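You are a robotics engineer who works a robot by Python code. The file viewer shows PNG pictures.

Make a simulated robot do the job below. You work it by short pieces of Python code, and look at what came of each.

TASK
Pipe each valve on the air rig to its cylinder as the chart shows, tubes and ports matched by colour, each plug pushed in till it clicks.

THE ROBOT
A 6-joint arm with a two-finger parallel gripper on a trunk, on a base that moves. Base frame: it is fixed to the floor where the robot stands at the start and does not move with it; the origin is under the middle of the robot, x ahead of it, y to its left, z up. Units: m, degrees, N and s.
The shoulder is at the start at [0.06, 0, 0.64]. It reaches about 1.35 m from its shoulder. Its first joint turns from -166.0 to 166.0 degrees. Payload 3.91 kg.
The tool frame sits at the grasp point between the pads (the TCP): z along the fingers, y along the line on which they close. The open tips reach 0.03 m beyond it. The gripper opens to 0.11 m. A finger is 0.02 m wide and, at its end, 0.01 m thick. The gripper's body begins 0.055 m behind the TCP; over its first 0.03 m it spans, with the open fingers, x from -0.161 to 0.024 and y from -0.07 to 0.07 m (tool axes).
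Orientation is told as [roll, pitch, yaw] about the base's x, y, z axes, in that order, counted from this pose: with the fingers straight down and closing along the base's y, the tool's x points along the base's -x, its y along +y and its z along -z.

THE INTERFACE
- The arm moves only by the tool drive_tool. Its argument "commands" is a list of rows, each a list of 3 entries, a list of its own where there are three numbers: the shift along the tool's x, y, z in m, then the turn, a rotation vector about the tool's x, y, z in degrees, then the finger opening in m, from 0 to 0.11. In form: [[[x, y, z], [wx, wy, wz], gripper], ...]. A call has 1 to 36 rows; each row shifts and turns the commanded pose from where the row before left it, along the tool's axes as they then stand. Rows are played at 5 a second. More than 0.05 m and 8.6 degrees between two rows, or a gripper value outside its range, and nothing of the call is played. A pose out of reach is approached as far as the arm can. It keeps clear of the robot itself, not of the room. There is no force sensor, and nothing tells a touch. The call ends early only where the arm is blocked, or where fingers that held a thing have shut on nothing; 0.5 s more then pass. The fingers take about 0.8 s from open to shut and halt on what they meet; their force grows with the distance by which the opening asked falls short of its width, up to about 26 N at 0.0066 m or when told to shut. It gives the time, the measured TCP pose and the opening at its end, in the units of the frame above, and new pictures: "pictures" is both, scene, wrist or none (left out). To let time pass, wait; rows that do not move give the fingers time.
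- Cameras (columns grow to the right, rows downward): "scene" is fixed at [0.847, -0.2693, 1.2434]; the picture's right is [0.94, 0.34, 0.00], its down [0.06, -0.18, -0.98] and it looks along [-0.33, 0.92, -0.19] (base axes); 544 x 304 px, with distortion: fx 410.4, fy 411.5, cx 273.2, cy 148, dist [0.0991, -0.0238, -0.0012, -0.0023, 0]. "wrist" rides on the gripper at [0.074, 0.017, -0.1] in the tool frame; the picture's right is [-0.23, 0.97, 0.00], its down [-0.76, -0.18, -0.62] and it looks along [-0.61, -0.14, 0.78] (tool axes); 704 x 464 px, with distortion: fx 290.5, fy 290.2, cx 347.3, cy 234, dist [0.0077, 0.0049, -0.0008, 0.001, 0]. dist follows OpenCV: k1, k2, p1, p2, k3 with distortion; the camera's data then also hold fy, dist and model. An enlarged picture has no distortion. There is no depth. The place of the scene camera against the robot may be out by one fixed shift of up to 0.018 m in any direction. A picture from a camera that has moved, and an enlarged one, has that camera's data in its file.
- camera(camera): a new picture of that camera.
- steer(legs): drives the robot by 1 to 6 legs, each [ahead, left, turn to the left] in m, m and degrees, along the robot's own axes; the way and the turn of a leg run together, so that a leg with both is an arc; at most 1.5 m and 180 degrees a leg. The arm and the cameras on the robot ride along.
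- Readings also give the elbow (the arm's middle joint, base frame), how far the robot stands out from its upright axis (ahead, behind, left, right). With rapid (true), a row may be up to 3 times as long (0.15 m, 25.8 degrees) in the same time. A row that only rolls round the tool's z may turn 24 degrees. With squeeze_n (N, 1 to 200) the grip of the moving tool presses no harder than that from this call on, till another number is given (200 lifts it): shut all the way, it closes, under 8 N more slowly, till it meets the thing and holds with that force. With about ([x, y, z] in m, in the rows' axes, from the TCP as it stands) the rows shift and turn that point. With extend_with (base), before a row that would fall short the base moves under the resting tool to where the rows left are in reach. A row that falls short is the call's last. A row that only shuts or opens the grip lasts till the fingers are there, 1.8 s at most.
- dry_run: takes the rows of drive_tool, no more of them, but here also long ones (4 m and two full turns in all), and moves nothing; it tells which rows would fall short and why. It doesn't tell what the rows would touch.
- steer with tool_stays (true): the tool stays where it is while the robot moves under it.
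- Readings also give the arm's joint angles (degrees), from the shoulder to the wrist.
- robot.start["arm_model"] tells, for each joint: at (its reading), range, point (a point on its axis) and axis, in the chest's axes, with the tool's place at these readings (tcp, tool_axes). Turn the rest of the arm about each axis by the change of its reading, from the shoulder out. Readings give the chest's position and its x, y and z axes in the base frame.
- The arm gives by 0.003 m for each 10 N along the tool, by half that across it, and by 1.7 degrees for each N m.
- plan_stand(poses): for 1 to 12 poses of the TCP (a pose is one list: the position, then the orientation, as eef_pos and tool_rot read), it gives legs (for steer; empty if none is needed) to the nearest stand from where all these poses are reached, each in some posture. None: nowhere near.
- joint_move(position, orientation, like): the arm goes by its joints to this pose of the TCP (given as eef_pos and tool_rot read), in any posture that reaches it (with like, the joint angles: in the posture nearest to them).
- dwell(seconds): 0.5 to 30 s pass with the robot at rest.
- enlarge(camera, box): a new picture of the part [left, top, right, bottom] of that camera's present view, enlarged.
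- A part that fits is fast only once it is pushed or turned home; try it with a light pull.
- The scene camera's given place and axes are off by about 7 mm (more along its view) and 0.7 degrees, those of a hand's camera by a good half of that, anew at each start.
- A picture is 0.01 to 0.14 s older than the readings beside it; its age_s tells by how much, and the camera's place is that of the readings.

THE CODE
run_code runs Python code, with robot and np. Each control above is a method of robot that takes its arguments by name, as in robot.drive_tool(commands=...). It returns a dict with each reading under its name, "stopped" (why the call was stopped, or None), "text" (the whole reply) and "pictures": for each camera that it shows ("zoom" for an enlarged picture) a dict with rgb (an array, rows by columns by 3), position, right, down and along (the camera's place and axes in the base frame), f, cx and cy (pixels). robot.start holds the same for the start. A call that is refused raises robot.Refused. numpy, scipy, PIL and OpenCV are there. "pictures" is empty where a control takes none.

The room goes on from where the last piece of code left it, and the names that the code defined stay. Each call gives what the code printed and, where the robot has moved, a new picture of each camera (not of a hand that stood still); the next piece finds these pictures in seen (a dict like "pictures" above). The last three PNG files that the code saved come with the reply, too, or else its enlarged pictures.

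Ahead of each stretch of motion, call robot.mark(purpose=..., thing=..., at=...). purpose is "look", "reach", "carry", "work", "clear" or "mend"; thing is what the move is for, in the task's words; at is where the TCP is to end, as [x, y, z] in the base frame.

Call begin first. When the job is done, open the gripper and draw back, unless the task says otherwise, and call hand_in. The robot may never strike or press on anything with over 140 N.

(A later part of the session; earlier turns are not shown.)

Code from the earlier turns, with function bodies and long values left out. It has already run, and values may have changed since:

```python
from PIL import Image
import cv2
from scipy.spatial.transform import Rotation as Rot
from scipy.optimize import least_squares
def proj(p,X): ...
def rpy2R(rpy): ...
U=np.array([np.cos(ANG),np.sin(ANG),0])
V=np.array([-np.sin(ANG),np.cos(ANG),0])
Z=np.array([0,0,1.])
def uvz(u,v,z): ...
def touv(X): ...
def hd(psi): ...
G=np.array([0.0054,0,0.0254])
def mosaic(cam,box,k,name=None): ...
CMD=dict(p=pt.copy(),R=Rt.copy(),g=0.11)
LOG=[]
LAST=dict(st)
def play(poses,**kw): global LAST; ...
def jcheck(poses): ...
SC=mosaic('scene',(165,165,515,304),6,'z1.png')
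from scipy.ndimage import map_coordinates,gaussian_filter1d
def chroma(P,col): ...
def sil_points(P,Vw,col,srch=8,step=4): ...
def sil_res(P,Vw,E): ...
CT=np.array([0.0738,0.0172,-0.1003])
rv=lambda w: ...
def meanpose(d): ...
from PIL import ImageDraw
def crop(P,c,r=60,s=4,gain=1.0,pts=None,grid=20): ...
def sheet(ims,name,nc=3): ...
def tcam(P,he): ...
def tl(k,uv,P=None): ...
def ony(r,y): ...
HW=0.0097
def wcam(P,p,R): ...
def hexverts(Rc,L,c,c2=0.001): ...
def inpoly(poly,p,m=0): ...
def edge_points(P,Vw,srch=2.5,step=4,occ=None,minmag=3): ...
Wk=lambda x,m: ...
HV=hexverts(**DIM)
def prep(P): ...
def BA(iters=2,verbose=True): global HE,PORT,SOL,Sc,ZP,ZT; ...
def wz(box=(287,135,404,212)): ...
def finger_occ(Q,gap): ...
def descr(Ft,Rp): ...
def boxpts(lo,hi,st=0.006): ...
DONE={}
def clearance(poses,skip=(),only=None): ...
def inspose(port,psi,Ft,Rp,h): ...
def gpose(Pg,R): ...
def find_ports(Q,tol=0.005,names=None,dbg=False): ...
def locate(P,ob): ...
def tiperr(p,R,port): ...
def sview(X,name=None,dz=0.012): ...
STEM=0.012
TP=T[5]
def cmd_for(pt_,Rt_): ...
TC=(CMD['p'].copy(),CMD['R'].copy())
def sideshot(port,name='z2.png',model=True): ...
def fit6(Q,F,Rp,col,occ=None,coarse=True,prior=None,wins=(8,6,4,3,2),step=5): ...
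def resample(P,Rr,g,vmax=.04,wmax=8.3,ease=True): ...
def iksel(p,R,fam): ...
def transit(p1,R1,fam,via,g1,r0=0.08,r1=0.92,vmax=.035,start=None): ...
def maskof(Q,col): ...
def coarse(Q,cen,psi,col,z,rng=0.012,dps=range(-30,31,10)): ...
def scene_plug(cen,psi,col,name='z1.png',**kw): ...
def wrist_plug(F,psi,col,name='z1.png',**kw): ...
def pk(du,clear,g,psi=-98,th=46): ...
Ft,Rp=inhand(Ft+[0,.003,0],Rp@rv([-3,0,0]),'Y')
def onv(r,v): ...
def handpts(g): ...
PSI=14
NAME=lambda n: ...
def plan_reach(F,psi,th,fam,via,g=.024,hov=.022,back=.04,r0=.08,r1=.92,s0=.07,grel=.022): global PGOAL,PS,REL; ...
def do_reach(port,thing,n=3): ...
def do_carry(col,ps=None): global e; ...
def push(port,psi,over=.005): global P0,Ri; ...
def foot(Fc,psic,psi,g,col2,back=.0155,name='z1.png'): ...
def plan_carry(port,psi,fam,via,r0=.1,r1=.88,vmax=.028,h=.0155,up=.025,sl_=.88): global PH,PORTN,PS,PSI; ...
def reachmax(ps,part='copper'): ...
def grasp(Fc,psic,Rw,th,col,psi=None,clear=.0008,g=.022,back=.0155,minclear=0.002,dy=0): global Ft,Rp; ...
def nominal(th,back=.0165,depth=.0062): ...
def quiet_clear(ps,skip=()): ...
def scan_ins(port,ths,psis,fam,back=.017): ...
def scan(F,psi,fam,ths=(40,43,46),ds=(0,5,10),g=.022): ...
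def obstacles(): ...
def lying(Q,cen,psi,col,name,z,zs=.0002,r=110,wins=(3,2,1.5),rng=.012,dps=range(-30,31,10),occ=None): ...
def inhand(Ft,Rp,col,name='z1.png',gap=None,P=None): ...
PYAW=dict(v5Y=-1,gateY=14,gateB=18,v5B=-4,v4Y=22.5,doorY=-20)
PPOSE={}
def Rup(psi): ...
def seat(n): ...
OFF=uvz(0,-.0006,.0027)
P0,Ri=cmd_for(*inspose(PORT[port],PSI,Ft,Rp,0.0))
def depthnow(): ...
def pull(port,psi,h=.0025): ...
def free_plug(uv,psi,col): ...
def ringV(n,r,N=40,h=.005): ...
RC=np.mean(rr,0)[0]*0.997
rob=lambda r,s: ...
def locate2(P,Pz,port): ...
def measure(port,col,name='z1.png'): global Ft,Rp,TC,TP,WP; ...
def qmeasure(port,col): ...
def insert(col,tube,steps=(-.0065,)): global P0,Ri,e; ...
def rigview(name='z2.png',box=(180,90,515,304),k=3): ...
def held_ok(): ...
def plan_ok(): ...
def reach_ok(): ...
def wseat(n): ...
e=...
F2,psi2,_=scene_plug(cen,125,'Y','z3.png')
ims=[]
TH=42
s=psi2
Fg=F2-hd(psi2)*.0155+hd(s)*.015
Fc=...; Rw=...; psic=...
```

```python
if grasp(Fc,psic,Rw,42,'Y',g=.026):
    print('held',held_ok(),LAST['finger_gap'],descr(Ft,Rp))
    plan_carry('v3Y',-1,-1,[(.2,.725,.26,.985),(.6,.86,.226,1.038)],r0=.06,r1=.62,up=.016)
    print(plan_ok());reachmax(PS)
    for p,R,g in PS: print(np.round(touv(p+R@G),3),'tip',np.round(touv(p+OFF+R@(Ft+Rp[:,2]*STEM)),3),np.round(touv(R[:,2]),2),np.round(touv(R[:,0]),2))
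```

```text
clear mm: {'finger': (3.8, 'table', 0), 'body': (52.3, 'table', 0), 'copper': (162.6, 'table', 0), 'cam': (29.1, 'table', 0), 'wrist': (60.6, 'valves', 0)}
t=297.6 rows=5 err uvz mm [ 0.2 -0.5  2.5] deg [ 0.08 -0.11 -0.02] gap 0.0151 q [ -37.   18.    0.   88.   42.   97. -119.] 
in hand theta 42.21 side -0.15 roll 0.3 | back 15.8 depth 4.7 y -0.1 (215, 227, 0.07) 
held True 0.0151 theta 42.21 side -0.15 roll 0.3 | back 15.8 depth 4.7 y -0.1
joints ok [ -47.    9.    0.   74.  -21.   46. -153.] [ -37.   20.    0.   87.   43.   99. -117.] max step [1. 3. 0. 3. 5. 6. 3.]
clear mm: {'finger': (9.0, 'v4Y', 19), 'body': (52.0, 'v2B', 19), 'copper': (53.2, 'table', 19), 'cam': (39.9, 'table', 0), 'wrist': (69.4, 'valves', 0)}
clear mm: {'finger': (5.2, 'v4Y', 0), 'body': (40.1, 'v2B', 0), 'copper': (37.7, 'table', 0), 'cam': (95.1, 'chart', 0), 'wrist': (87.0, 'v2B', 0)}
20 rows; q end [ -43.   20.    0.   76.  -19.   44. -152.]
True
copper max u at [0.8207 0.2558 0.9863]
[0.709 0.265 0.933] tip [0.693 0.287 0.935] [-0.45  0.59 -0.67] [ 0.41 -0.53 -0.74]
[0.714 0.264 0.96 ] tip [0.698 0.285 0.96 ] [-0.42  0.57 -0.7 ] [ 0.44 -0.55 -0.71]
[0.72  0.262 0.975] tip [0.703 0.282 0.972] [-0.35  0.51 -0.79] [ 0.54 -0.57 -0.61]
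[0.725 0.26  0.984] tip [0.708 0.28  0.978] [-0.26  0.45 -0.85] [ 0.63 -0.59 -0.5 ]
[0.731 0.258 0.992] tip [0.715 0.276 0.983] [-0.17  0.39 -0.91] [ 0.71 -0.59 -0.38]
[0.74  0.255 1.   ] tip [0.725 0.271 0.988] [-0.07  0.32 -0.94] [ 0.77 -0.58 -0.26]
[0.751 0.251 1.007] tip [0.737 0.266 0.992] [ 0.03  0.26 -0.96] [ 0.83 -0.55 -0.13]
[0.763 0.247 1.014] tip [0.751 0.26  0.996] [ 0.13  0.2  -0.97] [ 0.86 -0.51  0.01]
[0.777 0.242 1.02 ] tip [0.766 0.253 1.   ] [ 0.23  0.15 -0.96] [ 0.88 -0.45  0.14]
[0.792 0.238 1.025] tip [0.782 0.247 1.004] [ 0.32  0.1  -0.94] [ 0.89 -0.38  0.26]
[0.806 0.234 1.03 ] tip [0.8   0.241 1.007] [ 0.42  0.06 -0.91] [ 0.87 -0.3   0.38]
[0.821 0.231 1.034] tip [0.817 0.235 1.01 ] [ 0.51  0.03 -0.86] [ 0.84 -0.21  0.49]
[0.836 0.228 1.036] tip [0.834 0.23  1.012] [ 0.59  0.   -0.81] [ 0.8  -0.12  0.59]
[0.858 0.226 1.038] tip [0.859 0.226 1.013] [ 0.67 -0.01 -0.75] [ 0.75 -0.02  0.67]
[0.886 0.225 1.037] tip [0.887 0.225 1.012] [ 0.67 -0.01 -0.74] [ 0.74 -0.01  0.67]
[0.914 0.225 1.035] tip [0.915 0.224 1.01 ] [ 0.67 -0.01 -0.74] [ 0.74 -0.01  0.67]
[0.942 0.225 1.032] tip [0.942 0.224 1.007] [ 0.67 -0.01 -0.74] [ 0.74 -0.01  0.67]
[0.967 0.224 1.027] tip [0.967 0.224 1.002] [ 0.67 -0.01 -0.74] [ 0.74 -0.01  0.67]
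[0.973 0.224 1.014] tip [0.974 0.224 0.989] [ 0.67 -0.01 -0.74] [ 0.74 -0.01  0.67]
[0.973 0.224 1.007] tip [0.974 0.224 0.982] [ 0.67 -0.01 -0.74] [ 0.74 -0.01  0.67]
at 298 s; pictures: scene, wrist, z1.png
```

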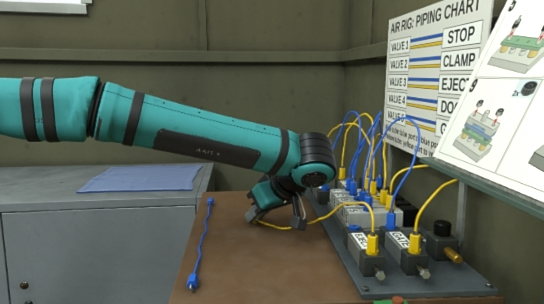

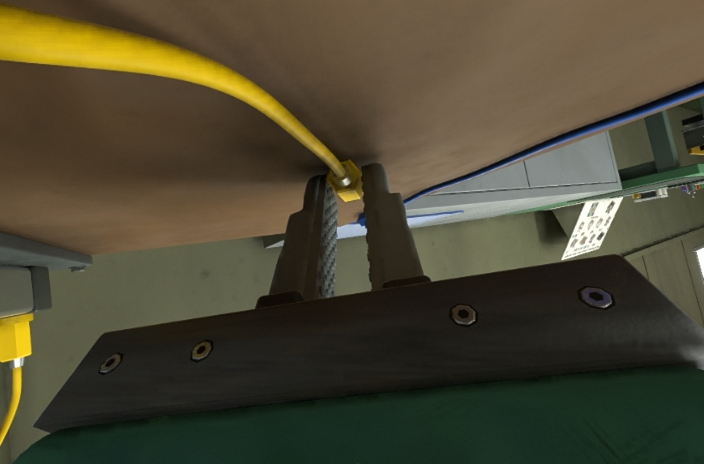

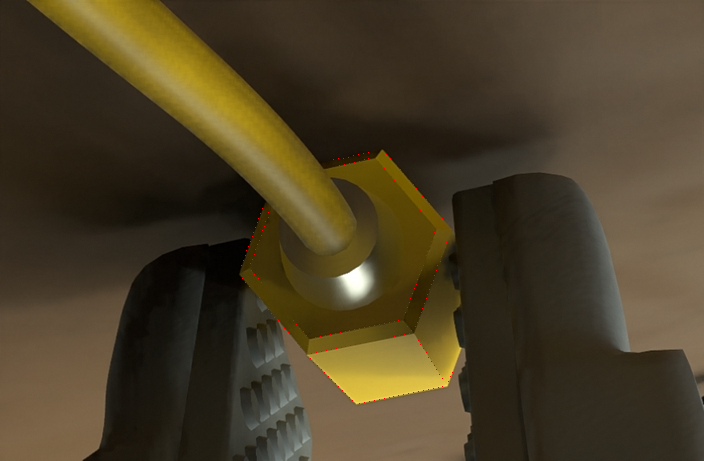

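```python
if plan_ok(): do_carry('Y'); print(np.round(touv(e)*1e3,2),descr(Ft,Rp))
```

```text
t=302.1 rows=20 err uvz mm [-1.3 -0.3  3.4] deg [ 0.15 -0.09  0.1 ] gap 0.0151 q [ -43.   20.    0.   75.  -18.   46. -152.] 
in hand theta 42.62 side -0.22 roll 0.6 | back 15.8 depth 4.7 y -0.1 (233, 240, 0.08) 
ports 0 plugs {'v5Y': (60, 1.57), 'gateB': (74, 0.53), 'v5B': (69, 1.2), 'v4Y': (48, 1.07), 'doorY': (35, 1.48), 'v4B': (74, 0.35), 'doorB': (53, 1.06), 'v1Y': (39, 0.45), 'stopY': (39, 0.91), 'stopB': (33, 1.17), 'v1B': (41, 0.46), 'v2Y': (28, 0.65)} rim 5 4.7 | vs cmd [-0.6 -0.6  3.2]
tip-port mm [-0.63  0.09  4.07] tilt [-0.32  0.15]
[-0.63  0.09  4.07] theta 42.62 side -0.22 roll 0.6 | back 15.8 depth 4.7 y -0.1
at 302 s; pictures: scene, wrist, z1.png, z2.png, z3.png
```

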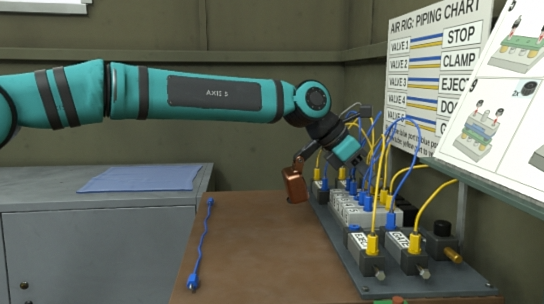

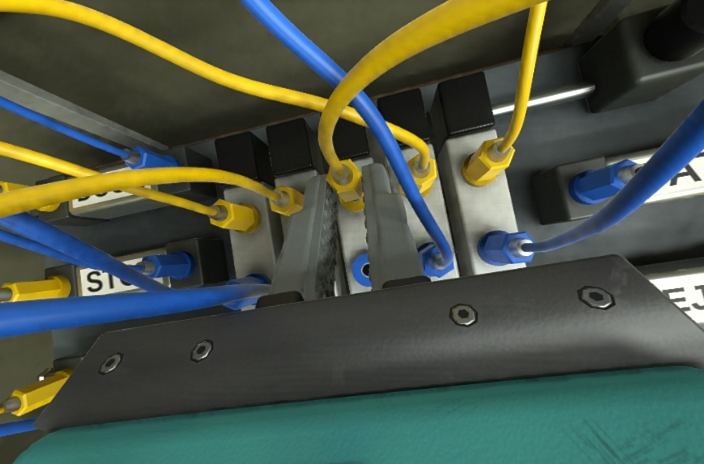

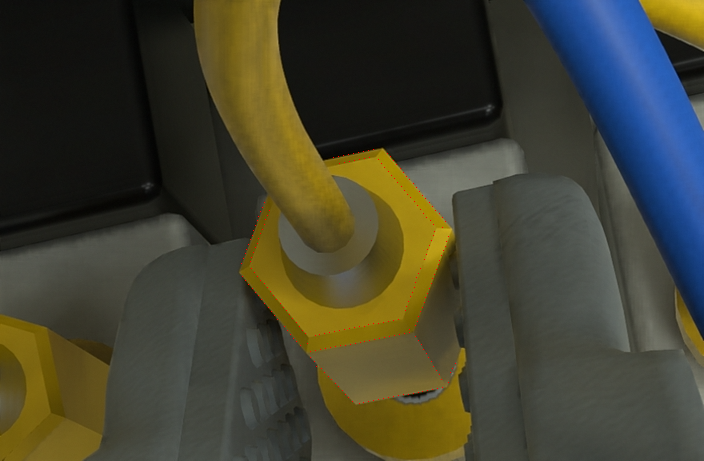

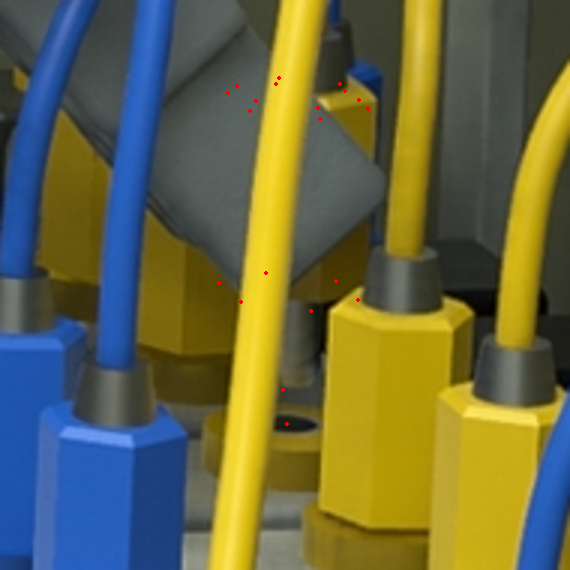

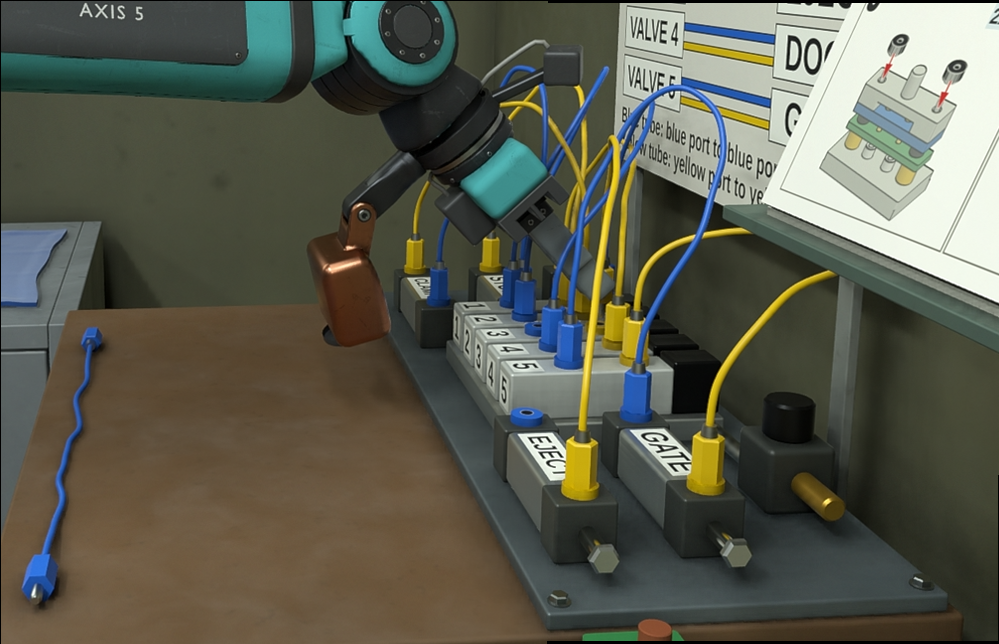

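```python
def locate2(P,Pz,port,held=True):
    p0,R0_=meanpose(dict(r=LAST,w=P));R0_=Rot.from_matrix([R0_,CMD['R']]).mean(weights=[2,1]).as_matrix();prep(P)
    pose=lambda x:(p0+x[:3],rv(x[3:])@R0_);chroma(Pz,port[-1]);Vr=ringV(port,RC)
    Qt=tcam(Pz,HE);gap=LAST['finger_gap'];hull=lambda X_:cv2.convexHull(proj(Qt,X_).astype(np.float32))
    blk=[hull(Ft+HV@Rp.T)]+[hull(boxpts([-HW,gap/2-.0002,-.03],[HW,gap/2+.012,ZT],.1)*[1,s,1]) for s in (1,-1)]
    PV={n:(PPOSE[n][0]+HV@PPOSE[n][1].T if n in PPOSE and abs(PPOSE[n][0][2]-PORT[n][2])<.00065 else PORT[n]-Z*.00034+HV@Rup(PYAW[n]).T) for n in DONE if n!=port or not held}
    fo=finger_occ(tcam(P,HE),gap)
    def edges(x,w,step):
        tp=pose(x);Q=wcam(P,*tp);Ep={}
        def occ(Xw):
            Xt=tp[1].T@(Xw-tp[0]);o=CT+HE[:3];return fo(Xt) or (o+(Xt-o)*(-.056-o[2])/(Xt[2]-o[2]))[0]<.024
        for n in PV:
            if ((PV[n]-Q['position'])@Q['along']).min()>.04:
                E=edge_points(Q,PV[n],w,step,occ)
                if len(E)>12: Ep[n]=E
        return Ep
    def run(x,stages):
        for w,sc_ in stages:
            tp=pose(x);E=sil_points(wcam(Pz,*tp),Vr,port[-1],w*4,5) if held else [];Er=np.array([e_ for e_ in E if not any(inpoly(b,e_[2:],6) for b in blk)]).reshape(-1,4);Ep=edges(x,w,3)
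            def f(x):
                tp=pose(x);Q=wcam(P,*tp);r=[x/np.array([.0012]*3+[.2]*3)]
                if len(Er): r.append(rob(sil_res(wcam(Pz,*tp),Vr,Er),sc_*2)/3)
                for n,E in Ep.items(): r.append(rob(sil_res(Q,PV[n],E),sc_)/1.5)
                return np.concatenate(r)
            x=least_squares(f,x,x_scale=[1e-3]*3+[.1]*3).x
        Q=wcam(P,*pose(x));return sum(int((abs(sil_res(Q,PV[n],E))<.4).sum()) for n,E in Ep.items()),x,Ep,Er
    res=[run(np.zeros(6),((6,2),(3,1),(2,.5),(2,.5)))]
    if res[0][0]<.62*sum(len(E) for E in res[0][2].values()):
        res+=[run(np.r_[d_*.0016,0,0,0],((3,1),(2,.5),(2,.5))) for d_ in (U,-U,V,-V)]
    sc,x,Ep,Er=max(res,key=lambda r:r[0])
    p,R=pose(x);rr=sil_res(wcam(Pz,p,R),Vr,Er) if len(Er) else [0]
    print('inl',[r[0] for r in res],'of',sum(len(E) for E in Ep.values()),{n:(len(E),round(float(np.median(abs(sil_res(wcam(P,p,R),PV[n],E)))),2)) for n,E in Ep.items()},'rim',len(Er),round(float(np.median(np.abs(rr))),1),'| vs cmd',np.round(touv(p-CMD['p'])*1e3,1))
    return p,R
for n in ['stopY','stopB','clampY']: PPOSE.pop(n,None)
print({n:(np.round(touv(a-PORT[n])*1e3,2)) for n,(a,b) in PPOSE.items()})
e=measure('v3Y','Y');sideshot('v3Y')
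Q=wcam(WP,*TP);im=Image.fromarray(WP['rgb']);dr=ImageDraw.Draw(im)
for n in DONE:
    X=PORT[n]-Z*.0003+HV@Rup(PYAW[n]).T
    if ((X-Q['position'])@Q['along']).min()>.04:
        for x,y in proj(Q,X): dr.ellipse([x-1,y-1,x+1,y+1],fill='red')
im.save('z3.png')
```

```text
{'v5Y': array([ 0.06, -0.02,  0.34]), 'gateY': array([ 0.06, -0.03, -0.34]), 'gateB': array([-0.02,  0.01, -0.38]), 'v5B': array([ 0.04, -0.01, -0.62]), 'doorY': array([ 0.01, -0.  , -1.17]), 'v4Y': array([ 0.06, -0.02,  0.62]), 'v4B': array([-0.01,  0.  , -0.34]), 'clampB': array([ 0.02, -0.  , -0.34]), 'v2Y': array([-0.02,  0.01,  0.39]), 'v1Y': array([-0.04,  0.01, -0.38]), 'doorB': array([ 0.  , -0.  , -0.25]), 'v1B': array([ 0.05, -0.01, -0.28]), 'v2B': array([ 0.03, -0.01,  0.25]), 'ejectY': array([ 0.01, -0.  , -0.34])}
in hand theta 42.62 side -0.22 roll 0.6 | back 15.8 depth 4.7 y -0.1 (236, 241, 0.08) 
inl [188, 611, 138, 140, 135] of 889 {'v5Y': (109, 0.24), 'gateB': (119, 0.21), 'v5B': (59, 0.4), 'v4Y': (59, 0.67), 'doorY': (54, 0.25), 'v4B': (76, 0.15), 'doorB': (76, 0.26), 'v1Y': (74, 0.26), 'stopY': (63, 0.11), 'stopB': (76, 0.25), 'v1B': (71, 0.42), 'v2Y': (53, 0.25)} rim 13 2.0 | vs cmd [ 0.7 -0.8  3.6]
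tip-port mm [ 0.59 -0.04  4.46] tilt [-0.33  0.25]
at 302 s; pictures: z1.png, z2.png, z3.png
```

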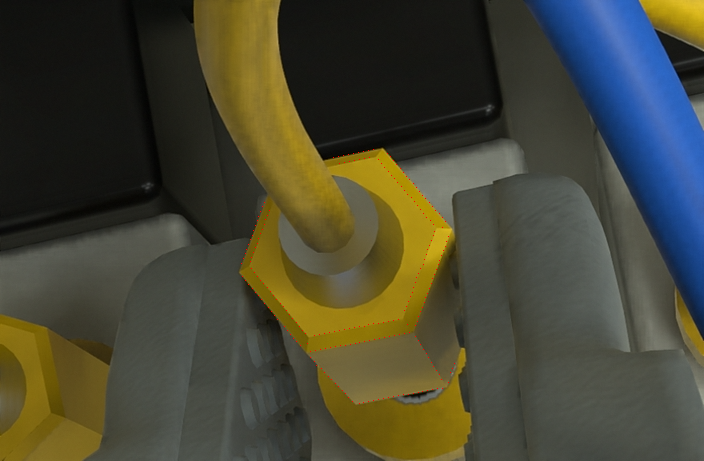

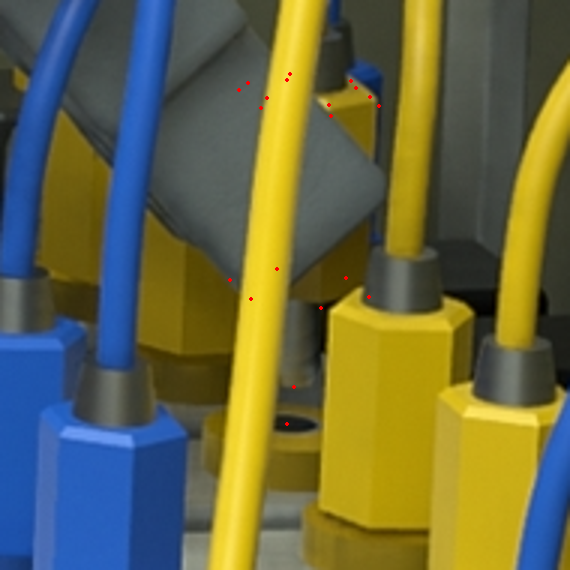

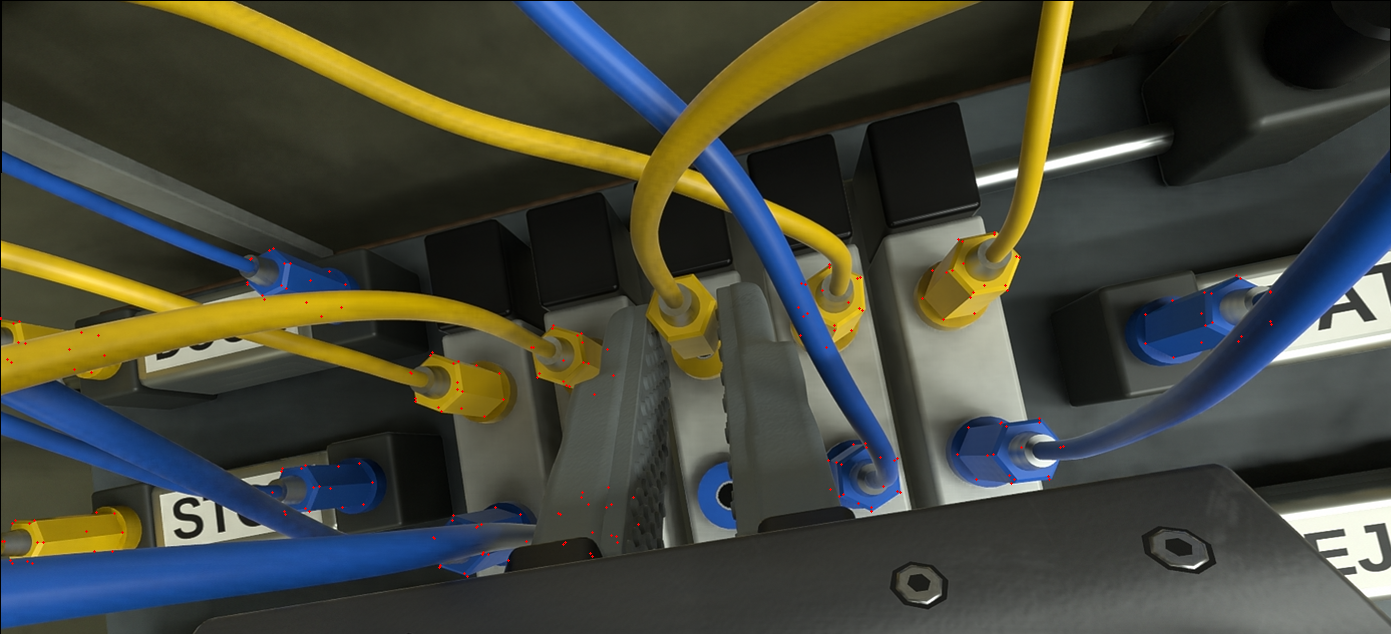

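```python
ok=insert('Y',2,(-.0082,)); print(ok); rigview('z3.png')
```

```text
t=303.4 rows=5 err uvz mm [-0.4 -0.4 11.2] deg [ 0.38 -0.86 -0.02] gap 0.0151 q [ -44.   20.    0.   77.  -20.   43. -151.] 
  cmd -8.2 tip [  0.12   0.04 -13.16] theta 42.80 side -0.14 roll 0.6 | back 15.8 depth 4.7 y -0.1
t=303.9 rows=1 err uvz mm [ 2.1 -0.4  0.8] deg [0.32 0.04 0.01] gap 0.0151 q [ -44.   20.    0.   77.  -19.   44. -152.] 
in hand theta 42.86 side -0.10 roll 0.6 | back 15.8 depth 4.7 y -0.1 (244, 244, 0.05) 
inl [739] of 1052 {'v5Y': (160, 0.2), 'gateB': (179, 0.23), 'v5B': (69, 0.5), 'v4Y': (81, 0.95), 'doorY': (40, 0.2), 'v4B': (77, 0.12), 'doorB': (72, 0.32), 'v1Y': (94, 0.25), 'stopY': (43, 0.09), 'stopB': (76, 0.29), 'v1B': (72, 0.23), 'v2Y': (89, 0.2)} rim 4 2.2 | vs cmd [ 1.5 -0.8 -0. ]
tip-port mm [ -0.     0.02 -13.14] tilt [-0.35  0.04]
seated and holds
True
at 304 s; pictures: scene, wrist, z1.png, z2.png, z3.png
```

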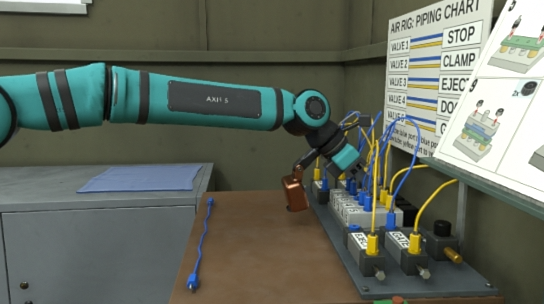

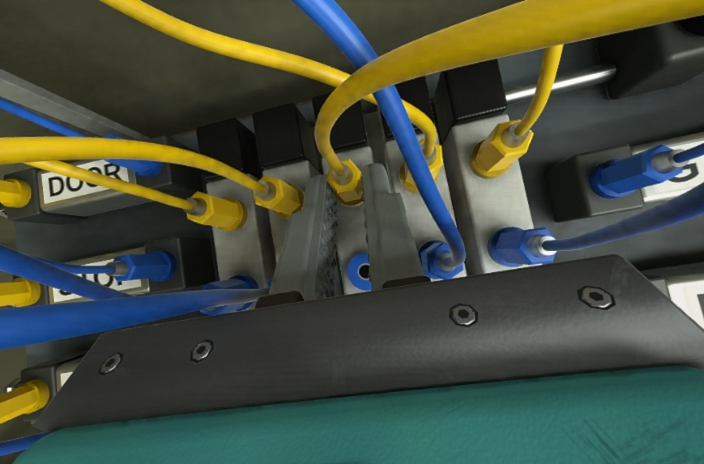

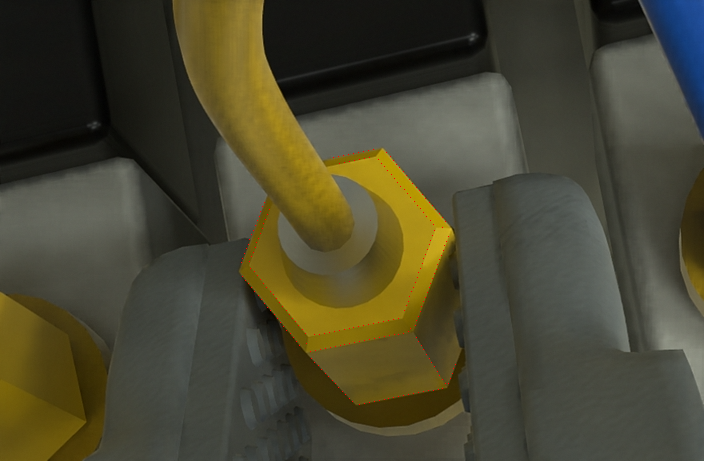

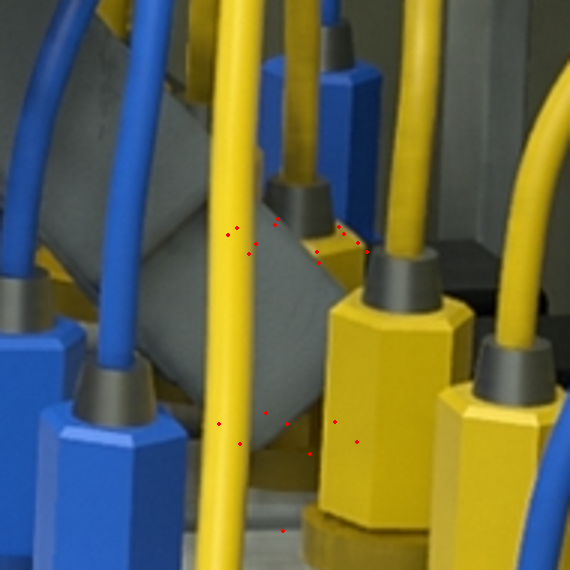

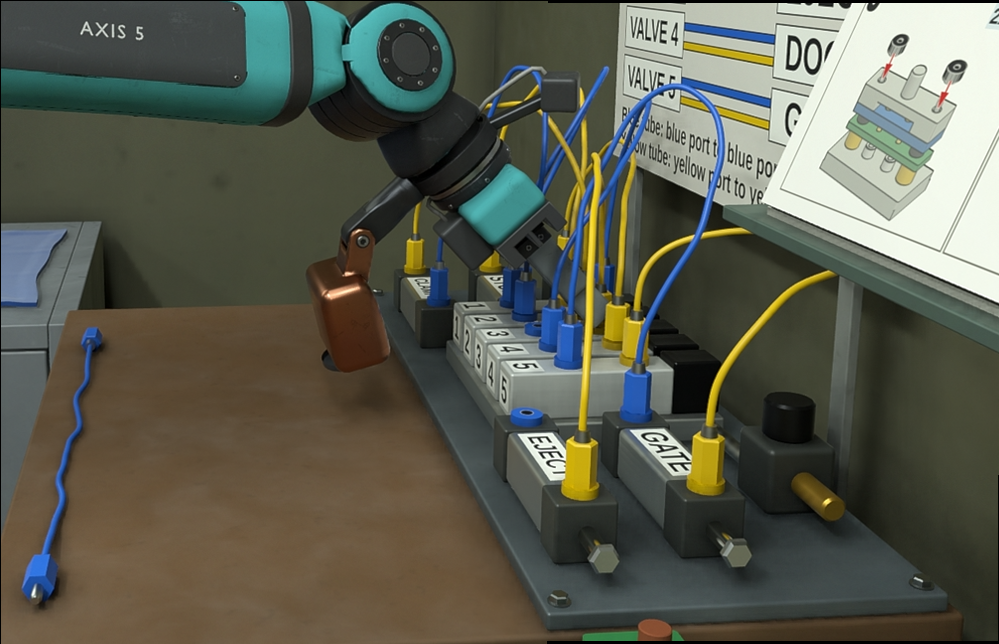

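```python
OFV=uvz(.0005,-.0007,.0033)
def plan_regrip(port,psi,via,th=43,g=.022,proud=.0007,vmax=.018,depth=.0072,back=.0175,r0=.3,r1=.7):
    global REL,PS,PGOAL,PORTN,PSI,FN
    PORTN,PSI=port,psi;FN=nominal(th,back,depth)
    p,R=inspose(PORT[port]-OFV,psi,*FN,proud-.0011);PGOAL=p
    REL=[(P0,Ri,g),(P0,Ri,g)]
    pts=[touv(P0+Ri@G)]+[np.array(v)-touv(OFV) for v in via]+[touv(p+R@G)]
    s=np.r_[0,np.cumsum(np.linalg.norm(np.diff(pts,axis=0),axis=1))];s/=s[-1]
    PS=transit(p,R,-1,[(s[i],*pts[i]) for i in range(1,len(pts)-1)],g,start=REL[-1],r0=r0,r1=r1,vmax=vmax)
    jcheck(PS);print(len(PS),'rows')
    for a,b,c in PS: print(np.round(touv(a+OFV+b@G),4),quiet_clear([(a+OFV,b,c)]))
print(touv(P0+Ri@G+OFV))
plan_regrip('v4Y',-3,[(.950,.2242,1.018),(.919,.2235,1.023),(.907,.207,1.023),(.917,.191,1.022),(.950,.1898,1.016)],proud=.001)
```

```text
[0.9728 0.2237 0.994 ]
joints ok [ -45.   13.    0.   77.  -21.   43. -151.] [ -41.   20.    0.   84.  -19.   45. -149.] max step [1. 2. 0. 2. 1. 1. 1.]
11 rows
[0.9684 0.2239 1.0014] finger:3(v3Y)
[0.957  0.2242 1.0143] finger:11(v2B)
[0.941  0.2241 1.0203] finger:7(v4B)
[0.924  0.2237 1.0228] finger:13(v4B)
[0.91   0.2155 1.023 ] finger:18(v4B)
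[0.9094 0.1992 1.0228] finger:17(v4B)
[0.9228 0.1906 1.0213] finger:10(v4B)
[0.9398 0.1901 1.0186] finger:2(v4B)
[0.9561 0.1896 1.0133] finger:7(v4B)
[0.9694 0.189  1.0024] finger:3(v4Y)
[0.975  0.1888 0.9959] finger:3(v4Y)
at 304 s; pictures: none, as the robot has not moved
```

```python
plan_regrip('v4Y',-3,[(.950,.2242,1.020),(.916,.2235,1.025),(.904,.207,1.025),(.915,.191,1.025),(.952,.1898,1.020)],proud=.001,vmax=.021)
def do_regrip(last,n=3):
    robot.mark(purpose='clear',thing='plug in '+NAME(last),at=PS[n-1][0].tolist());play(REL+PS[:n])
    robot.mark(purpose='reach',thing='plug in '+NAME(PORTN)+', to press it fully home',at=PGOAL.tolist());play(PS[n:])
def regrip_check():
    global TP,TC,WP,Ft,Rp
    Ft,Rp=FN;Pz=wz();Image.fromarray(Pz['rgb']).save('z1.png');WP=mosaic('wrist',(0,20,704,340),2)
    TP=locate2(WP,Pz,PORTN,held=False);TC=(CMD['p'].copy(),CMD['R'].copy());e=tiperr(*TP,PORTN);sideshot(PORTN);return e
if jcheck(PS) and clearance([(a+OFV,b,c) for a,b,c in PS])>.0024:
    do_regrip('v3Y');e=regrip_check();rigview('z3.png')
```

```text
joints ok [ -45.   13.    0.   77.  -21.   43. -152.] [ -41.   20.    0.   84.  -19.   45. -149.] max step [1. 2. 0. 3. 1. 1. 2.]
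10 rows
[0.968  0.2239 1.003 ] finger:3(v3Y)
[0.9545 0.2242 1.0179] finger:11(v2B)
[0.9349 0.2241 1.0232] finger:9(v4B)
[0.9148 0.2232 1.025 ] finger:19(v4B)
[0.904  0.2067 1.025 ] finger:23(v4B)
[0.9154 0.191  1.025 ] finger:17(v4B)
[0.9356 0.1902 1.0232] finger:6(v4B)
[0.9554 0.1897 1.0187] finger:10(v4B)
[0.9697 0.189  1.0045] finger:3(v4Y)
[0.975  0.1888 0.9959] finger:3(v4Y)
joints ok [ -45.   13.    0.   77.  -21.   43. -152.] [ -41.   20.    0.   84.  -19.   45. -149.] max step [1. 2. 0. 3. 1. 1. 2.]
clear mm: {'finger': (2.8, 'v3Y', 0), 'body': (39.1, 'v2B', 9), 'copper': (36.5, 'table', 9), 'cam': (95.3, 'chart', 9), 'wrist': (87.2, 'v5B', 9)}
t=305.7 rows=5 err uvz mm [ 0.8 -1.1  3.9] deg [ 0.24 -0.36 -0.06] gap 0.0218 q [ -44.   16.    0.   79.  -20.   45. -151.] 
t=308.0 rows=7 err uvz mm [ 0.4 -0.5  3.1] deg [-0.22  0.01 -0.  ] gap 0.0218 q [ -41.   19.    0.   78.  -19.   43. -151.] 
inl [708] of 1045 {'v5Y': (108, 0.18), 'gateB': (108, 0.16), 'v5B': (26, 0.72), 'v4Y': (122, 0.75), 'v4B': (42, 0.36), 'doorB': (124, 0.25), 'v1Y': (127, 0.41), 'stopB': (106, 0.31), 'v1B': (63, 0.22), 'v2Y': (108, 0.15), 'v2B': (61, 0.15), 'v3Y': (50, 0.24)} rim 0 0.0 | vs cmd [ 0.8 -0.5  2.7]
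tip-port mm [  0.31   0.08 -12.69] tilt [-0.01 -0.14]
at 308 s; pictures: scene, wrist, z1.png, z2.png, z3.png
```

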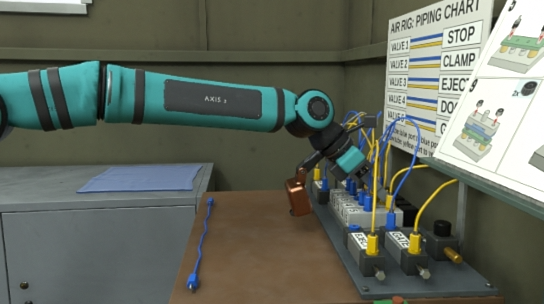

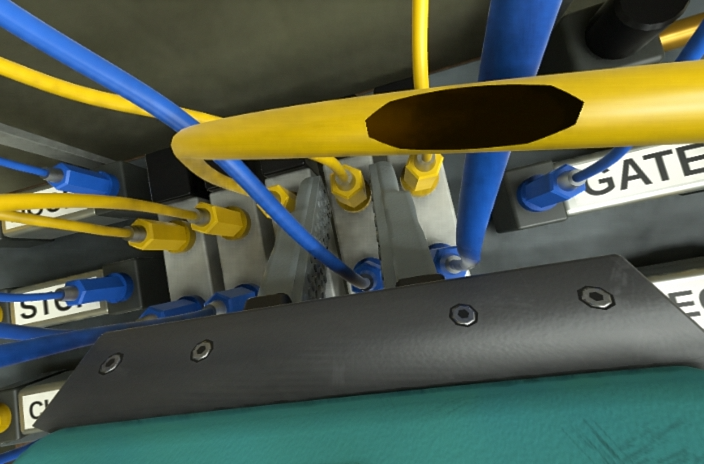

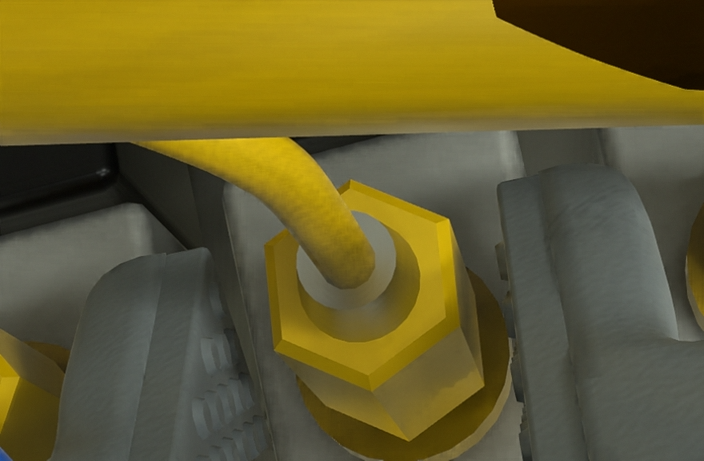

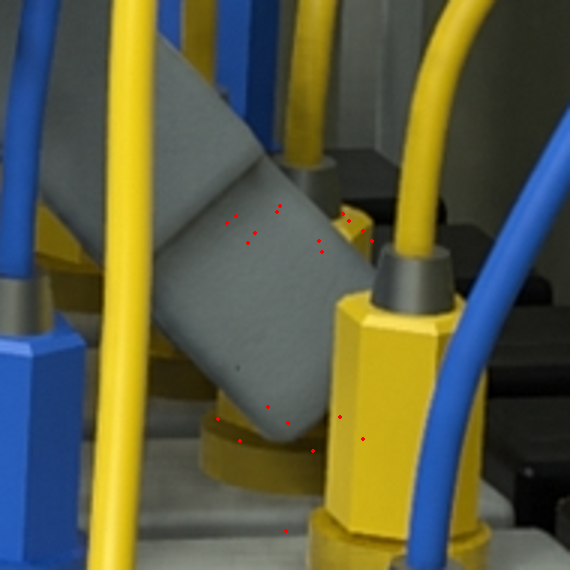

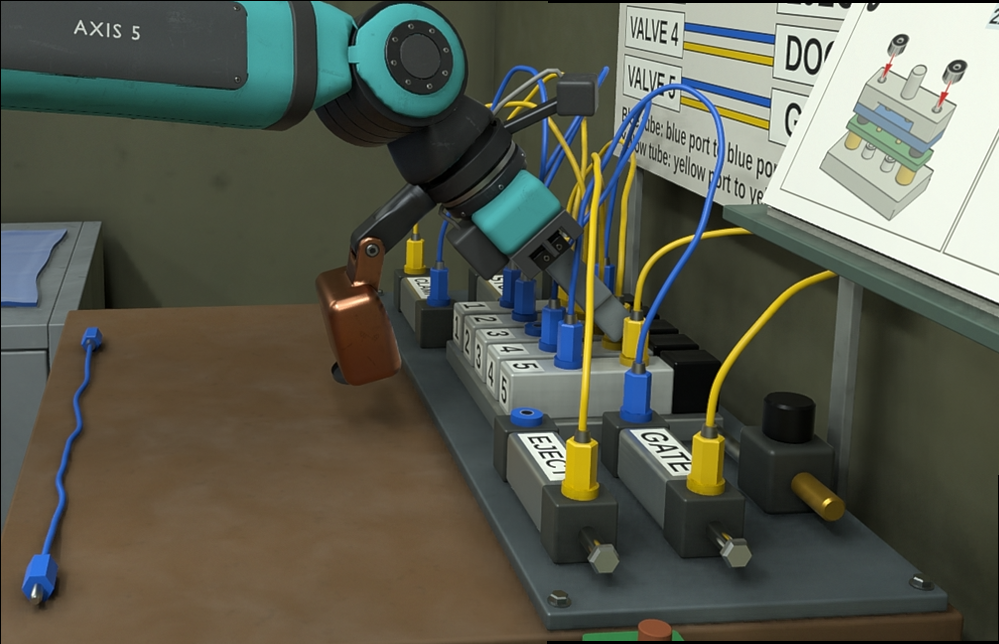

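```python
def ferrule_shift(A,B,n):
    # vertical shift (mm, + up) of the ferrule's top edge between two scene zooms
    out=[]
    for Q in (A,B):
        zs=np.linspace(.026,.034,321);pr=0
        for du in np.linspace(-.001,.001,7):
            uv=proj(Q,PORT[n]+U*du-V*.0022+np.outer(zs,Z));im=Q['rgb'].astype(float)
            ch=(im[...,0]+im[...,1])/2-im[...,2];pr=pr+map_coordinates(abs(ch),uv.T[::-1],order=1)
        lo,hi=pr[:40].mean(),pr[-40:].mean();out.append(zs[-1]-np.clip((pr-lo)/(hi-lo),0,1).sum()*(zs[1]-zs[0]))
    print('ferrule top mm',np.round(np.array(out)*1e3,2));return (out[1]-out[0])*1e3
def repress(over=.0088):
    global P0,Ri,SA,SB
    SA=sview(PORT[PORTN]);P0,Ri=CMD['p'].copy(),CMD['R'].copy()
    robot.mark(purpose='work',thing='press plug in '+NAME(PORTN)+' fully home',at=(P0-Z*.001).tolist())
    play([(P0,Ri,0),(P0-Z*over*.5+hd(PSI)*.0007,Ri,0),(P0-Z*over+hd(PSI)*.0014,Ri,0)])
    SB=sview(PORT[PORTN]);d=ferrule_shift(SA,SB,PORTN);print('moved mm',round(d,2))
    c=proj(SA,PORT[PORTN]+Z*.016)[0];sheet([crop(Q,c,70,4,1,None,grid=20) for Q in (SA,SB)],'z2.png',2)
    Image.fromarray(wz()['rgb']).save('z1.png');return d
d=repress()
```

```text
t=309.5 rows=3 err uvz mm [-0.4 -1.5  9.5] deg [ 0.17 -0.91 -0.09] gap 0.0129 q [ -41.   19.    0.   79.  -20.   42. -150.] 
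ferrule top mm [30.47 29.96]
moved mm -0.51
at 310 s; pictures: scene, wrist, z2.png, z1.png
```

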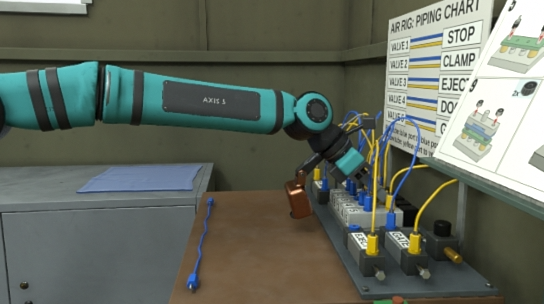

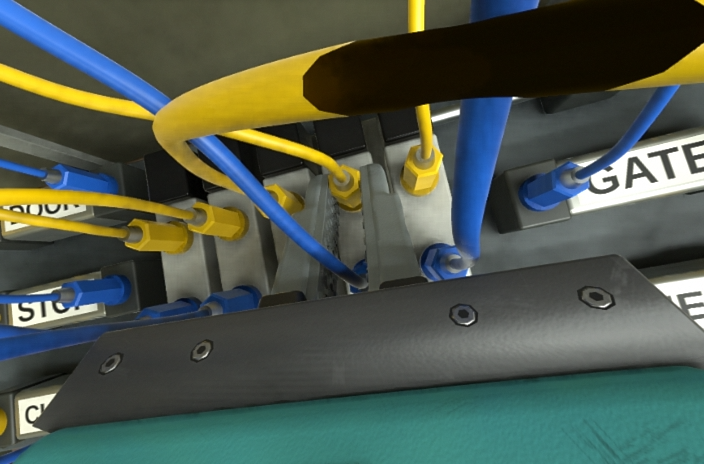

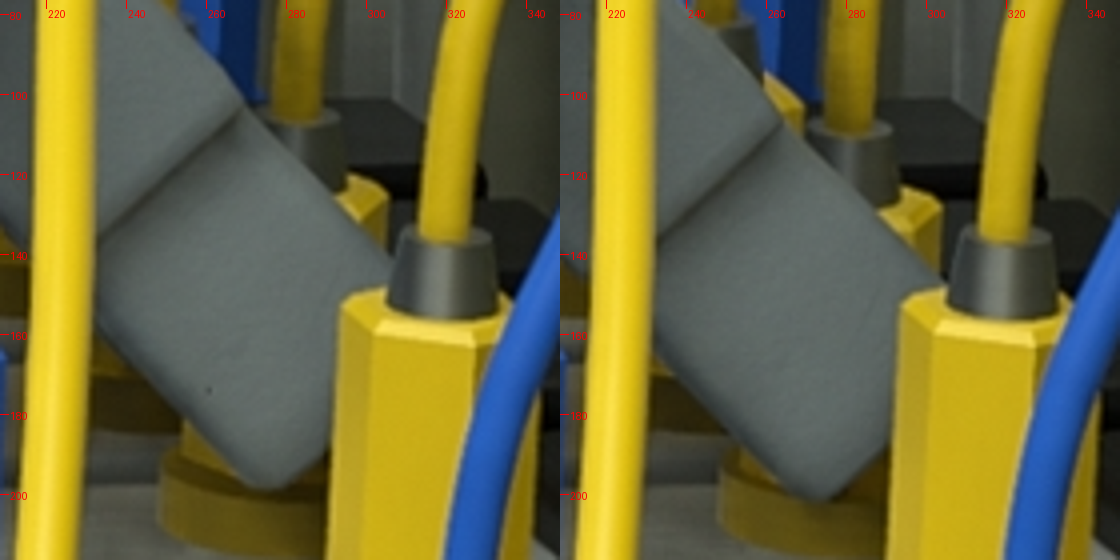

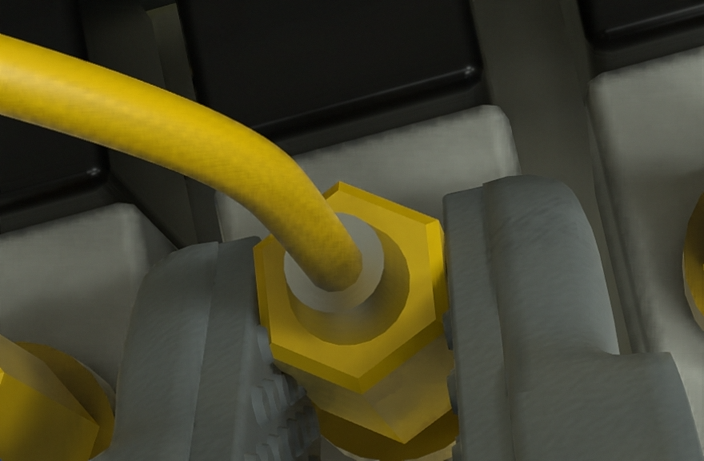

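```python
def repull(d=.001):
    global P0,SC
    P0=P0-Z*d;pull(PORTN,PSI);SC=sview(PORT[PORTN]);ferrule_shift(SA,SC,PORTN)
    c=proj(SA,PORT[PORTN]+Z*.016)[0];sheet([crop(Q,c,60,4,1,None,grid=20) for Q in (SA,SB,SC)],'z2.png',3)
repull()
PPOSE.pop('v4Y',None);PYAW['v4Y']=27;PPOSE.pop('v5B',None);PPOSE.pop('doorY',None)
plan_regrip('v5Y',-1,[(.950,.1899,1.020),(.916,.1905,1.025),(.904,.172,1.025),(.915,.1555,1.025),(.952,.1543,1.020)],proud=.0008,vmax=.021)
```

```text
t=310.1 rows=1 err uvz mm [ 2.1 -1.6 -0.5] deg [ 0.21 -0.11  0.  ] gap 0.0129 q [ -41.   19.    0.   78.  -19.   43. -151.] 
ferrule top mm [30.47 29.74]
joints ok [ -43.   12.    0.   78.  -20.   41. -158.] [ -39.   19.    0.   85.  -15.   44. -150.] max step [2. 2. 0. 3. 2. 1. 3.]
10 rows
[0.9695 0.1891 1.0036] finger:3(v4Y)
[0.9548 0.1898 1.018 ] finger:9(v4B)
[0.9348 0.1903 1.0232] finger:6(v4B)
[0.9142 0.1901 1.025 ] finger:18(v4B)
[0.904  0.1729 1.025 ] finger:22(v4B)
[0.9139 0.1558 1.025 ] finger:17(v5B)
[0.9345 0.1546 1.0234] finger:7(v5B)
[0.9547 0.1542 1.019 ] finger:11(v5B)
[0.9693 0.1539 1.0046] finger:3(v5Y)
[0.9746 0.1539 0.9957] finger:3(v5Y)
at 310 s; pictures: scene, wrist, z2.png
```

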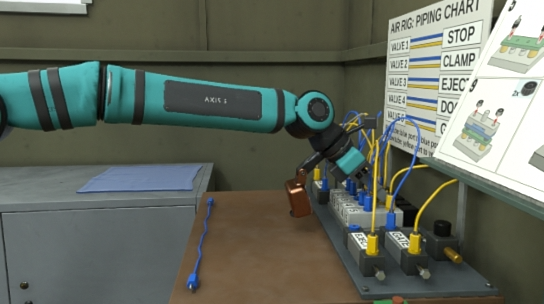

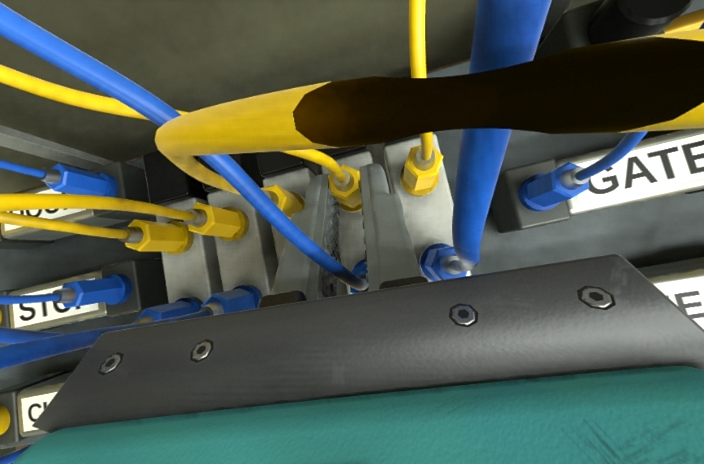

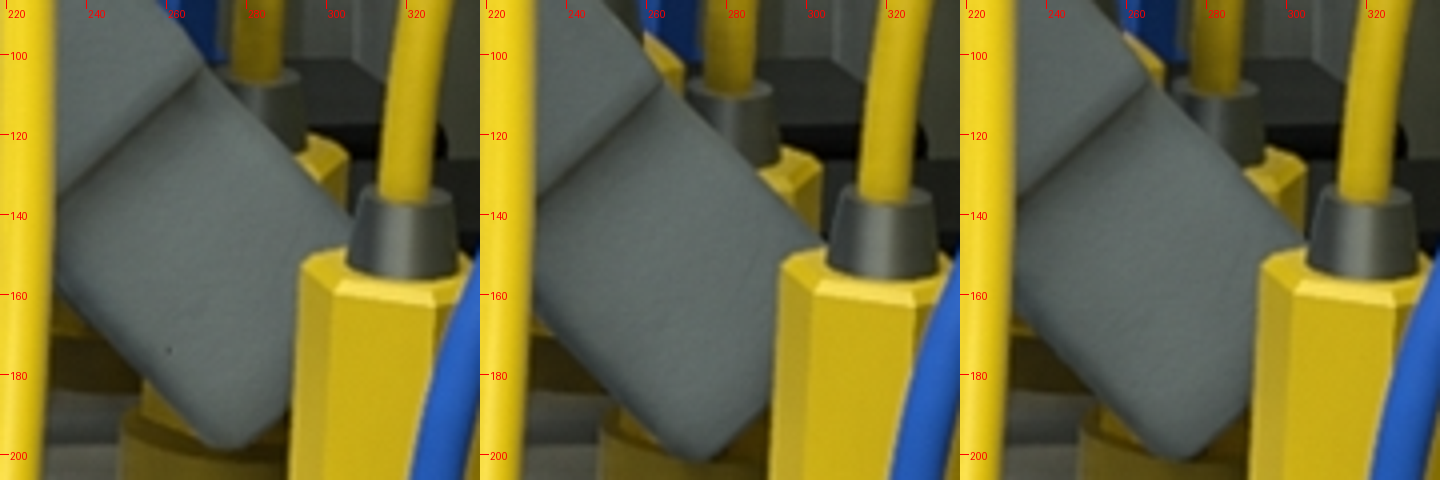

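```python
if jcheck(PS) and clearance([(a+OFV,b,c) for a,b,c in PS])>.0024:
    do_regrip('v4Y');e=regrip_check();rigview('z3.png')
```

```text
joints ok [ -43.   12.    0.   78.  -20.   41. -158.] [ -39.   19.    0.   85.  -15.   44. -150.] max step [2. 2. 0. 3. 2. 1. 3.]
clear mm: {'finger': (2.8, 'v4Y', 0), 'body': (39.1, 'v4B', 9), 'copper': (36.3, 'table', 9), 'cam': (95.5, 'chart', 9), 'wrist': (86.0, 'v4B', 9)}
t=311.8 rows=5 err uvz mm [-0.  -2.1  2.9] deg [ 0.27 -0.42 -0.03] gap 0.0219 q [ -42.   15.    0.   81.  -20.   44. -150.] 
t=313.7 rows=7 err uvz mm [0.  0.3 3.7] deg [ 0.14 -0.3   0.04] gap 0.0219 q [ -38.   18.    0.   80.  -15.   41. -158.] 
inl [568] of 797 {'v5Y': (104, 0.2), 'gateY': (57, 0.09), 'gateB': (105, 0.25), 'v4Y': (65, 0.58), 'doorB': (98, 0.57), 'stopB': (112, 0.2), 'v1B': (87, 0.29), 'v2Y': (26, 1.11), 'v2B': (76, 0.11), 'v3Y': (67, 0.22)} rim 0 0.0 | vs cmd [ 0.6 -1.7  3.4]
tip-port mm [  0.3   -0.85 -12.11] tilt [0.32 0.16]
at 314 s; pictures: scene, wrist, z1.png, z2.png, z3.png
```

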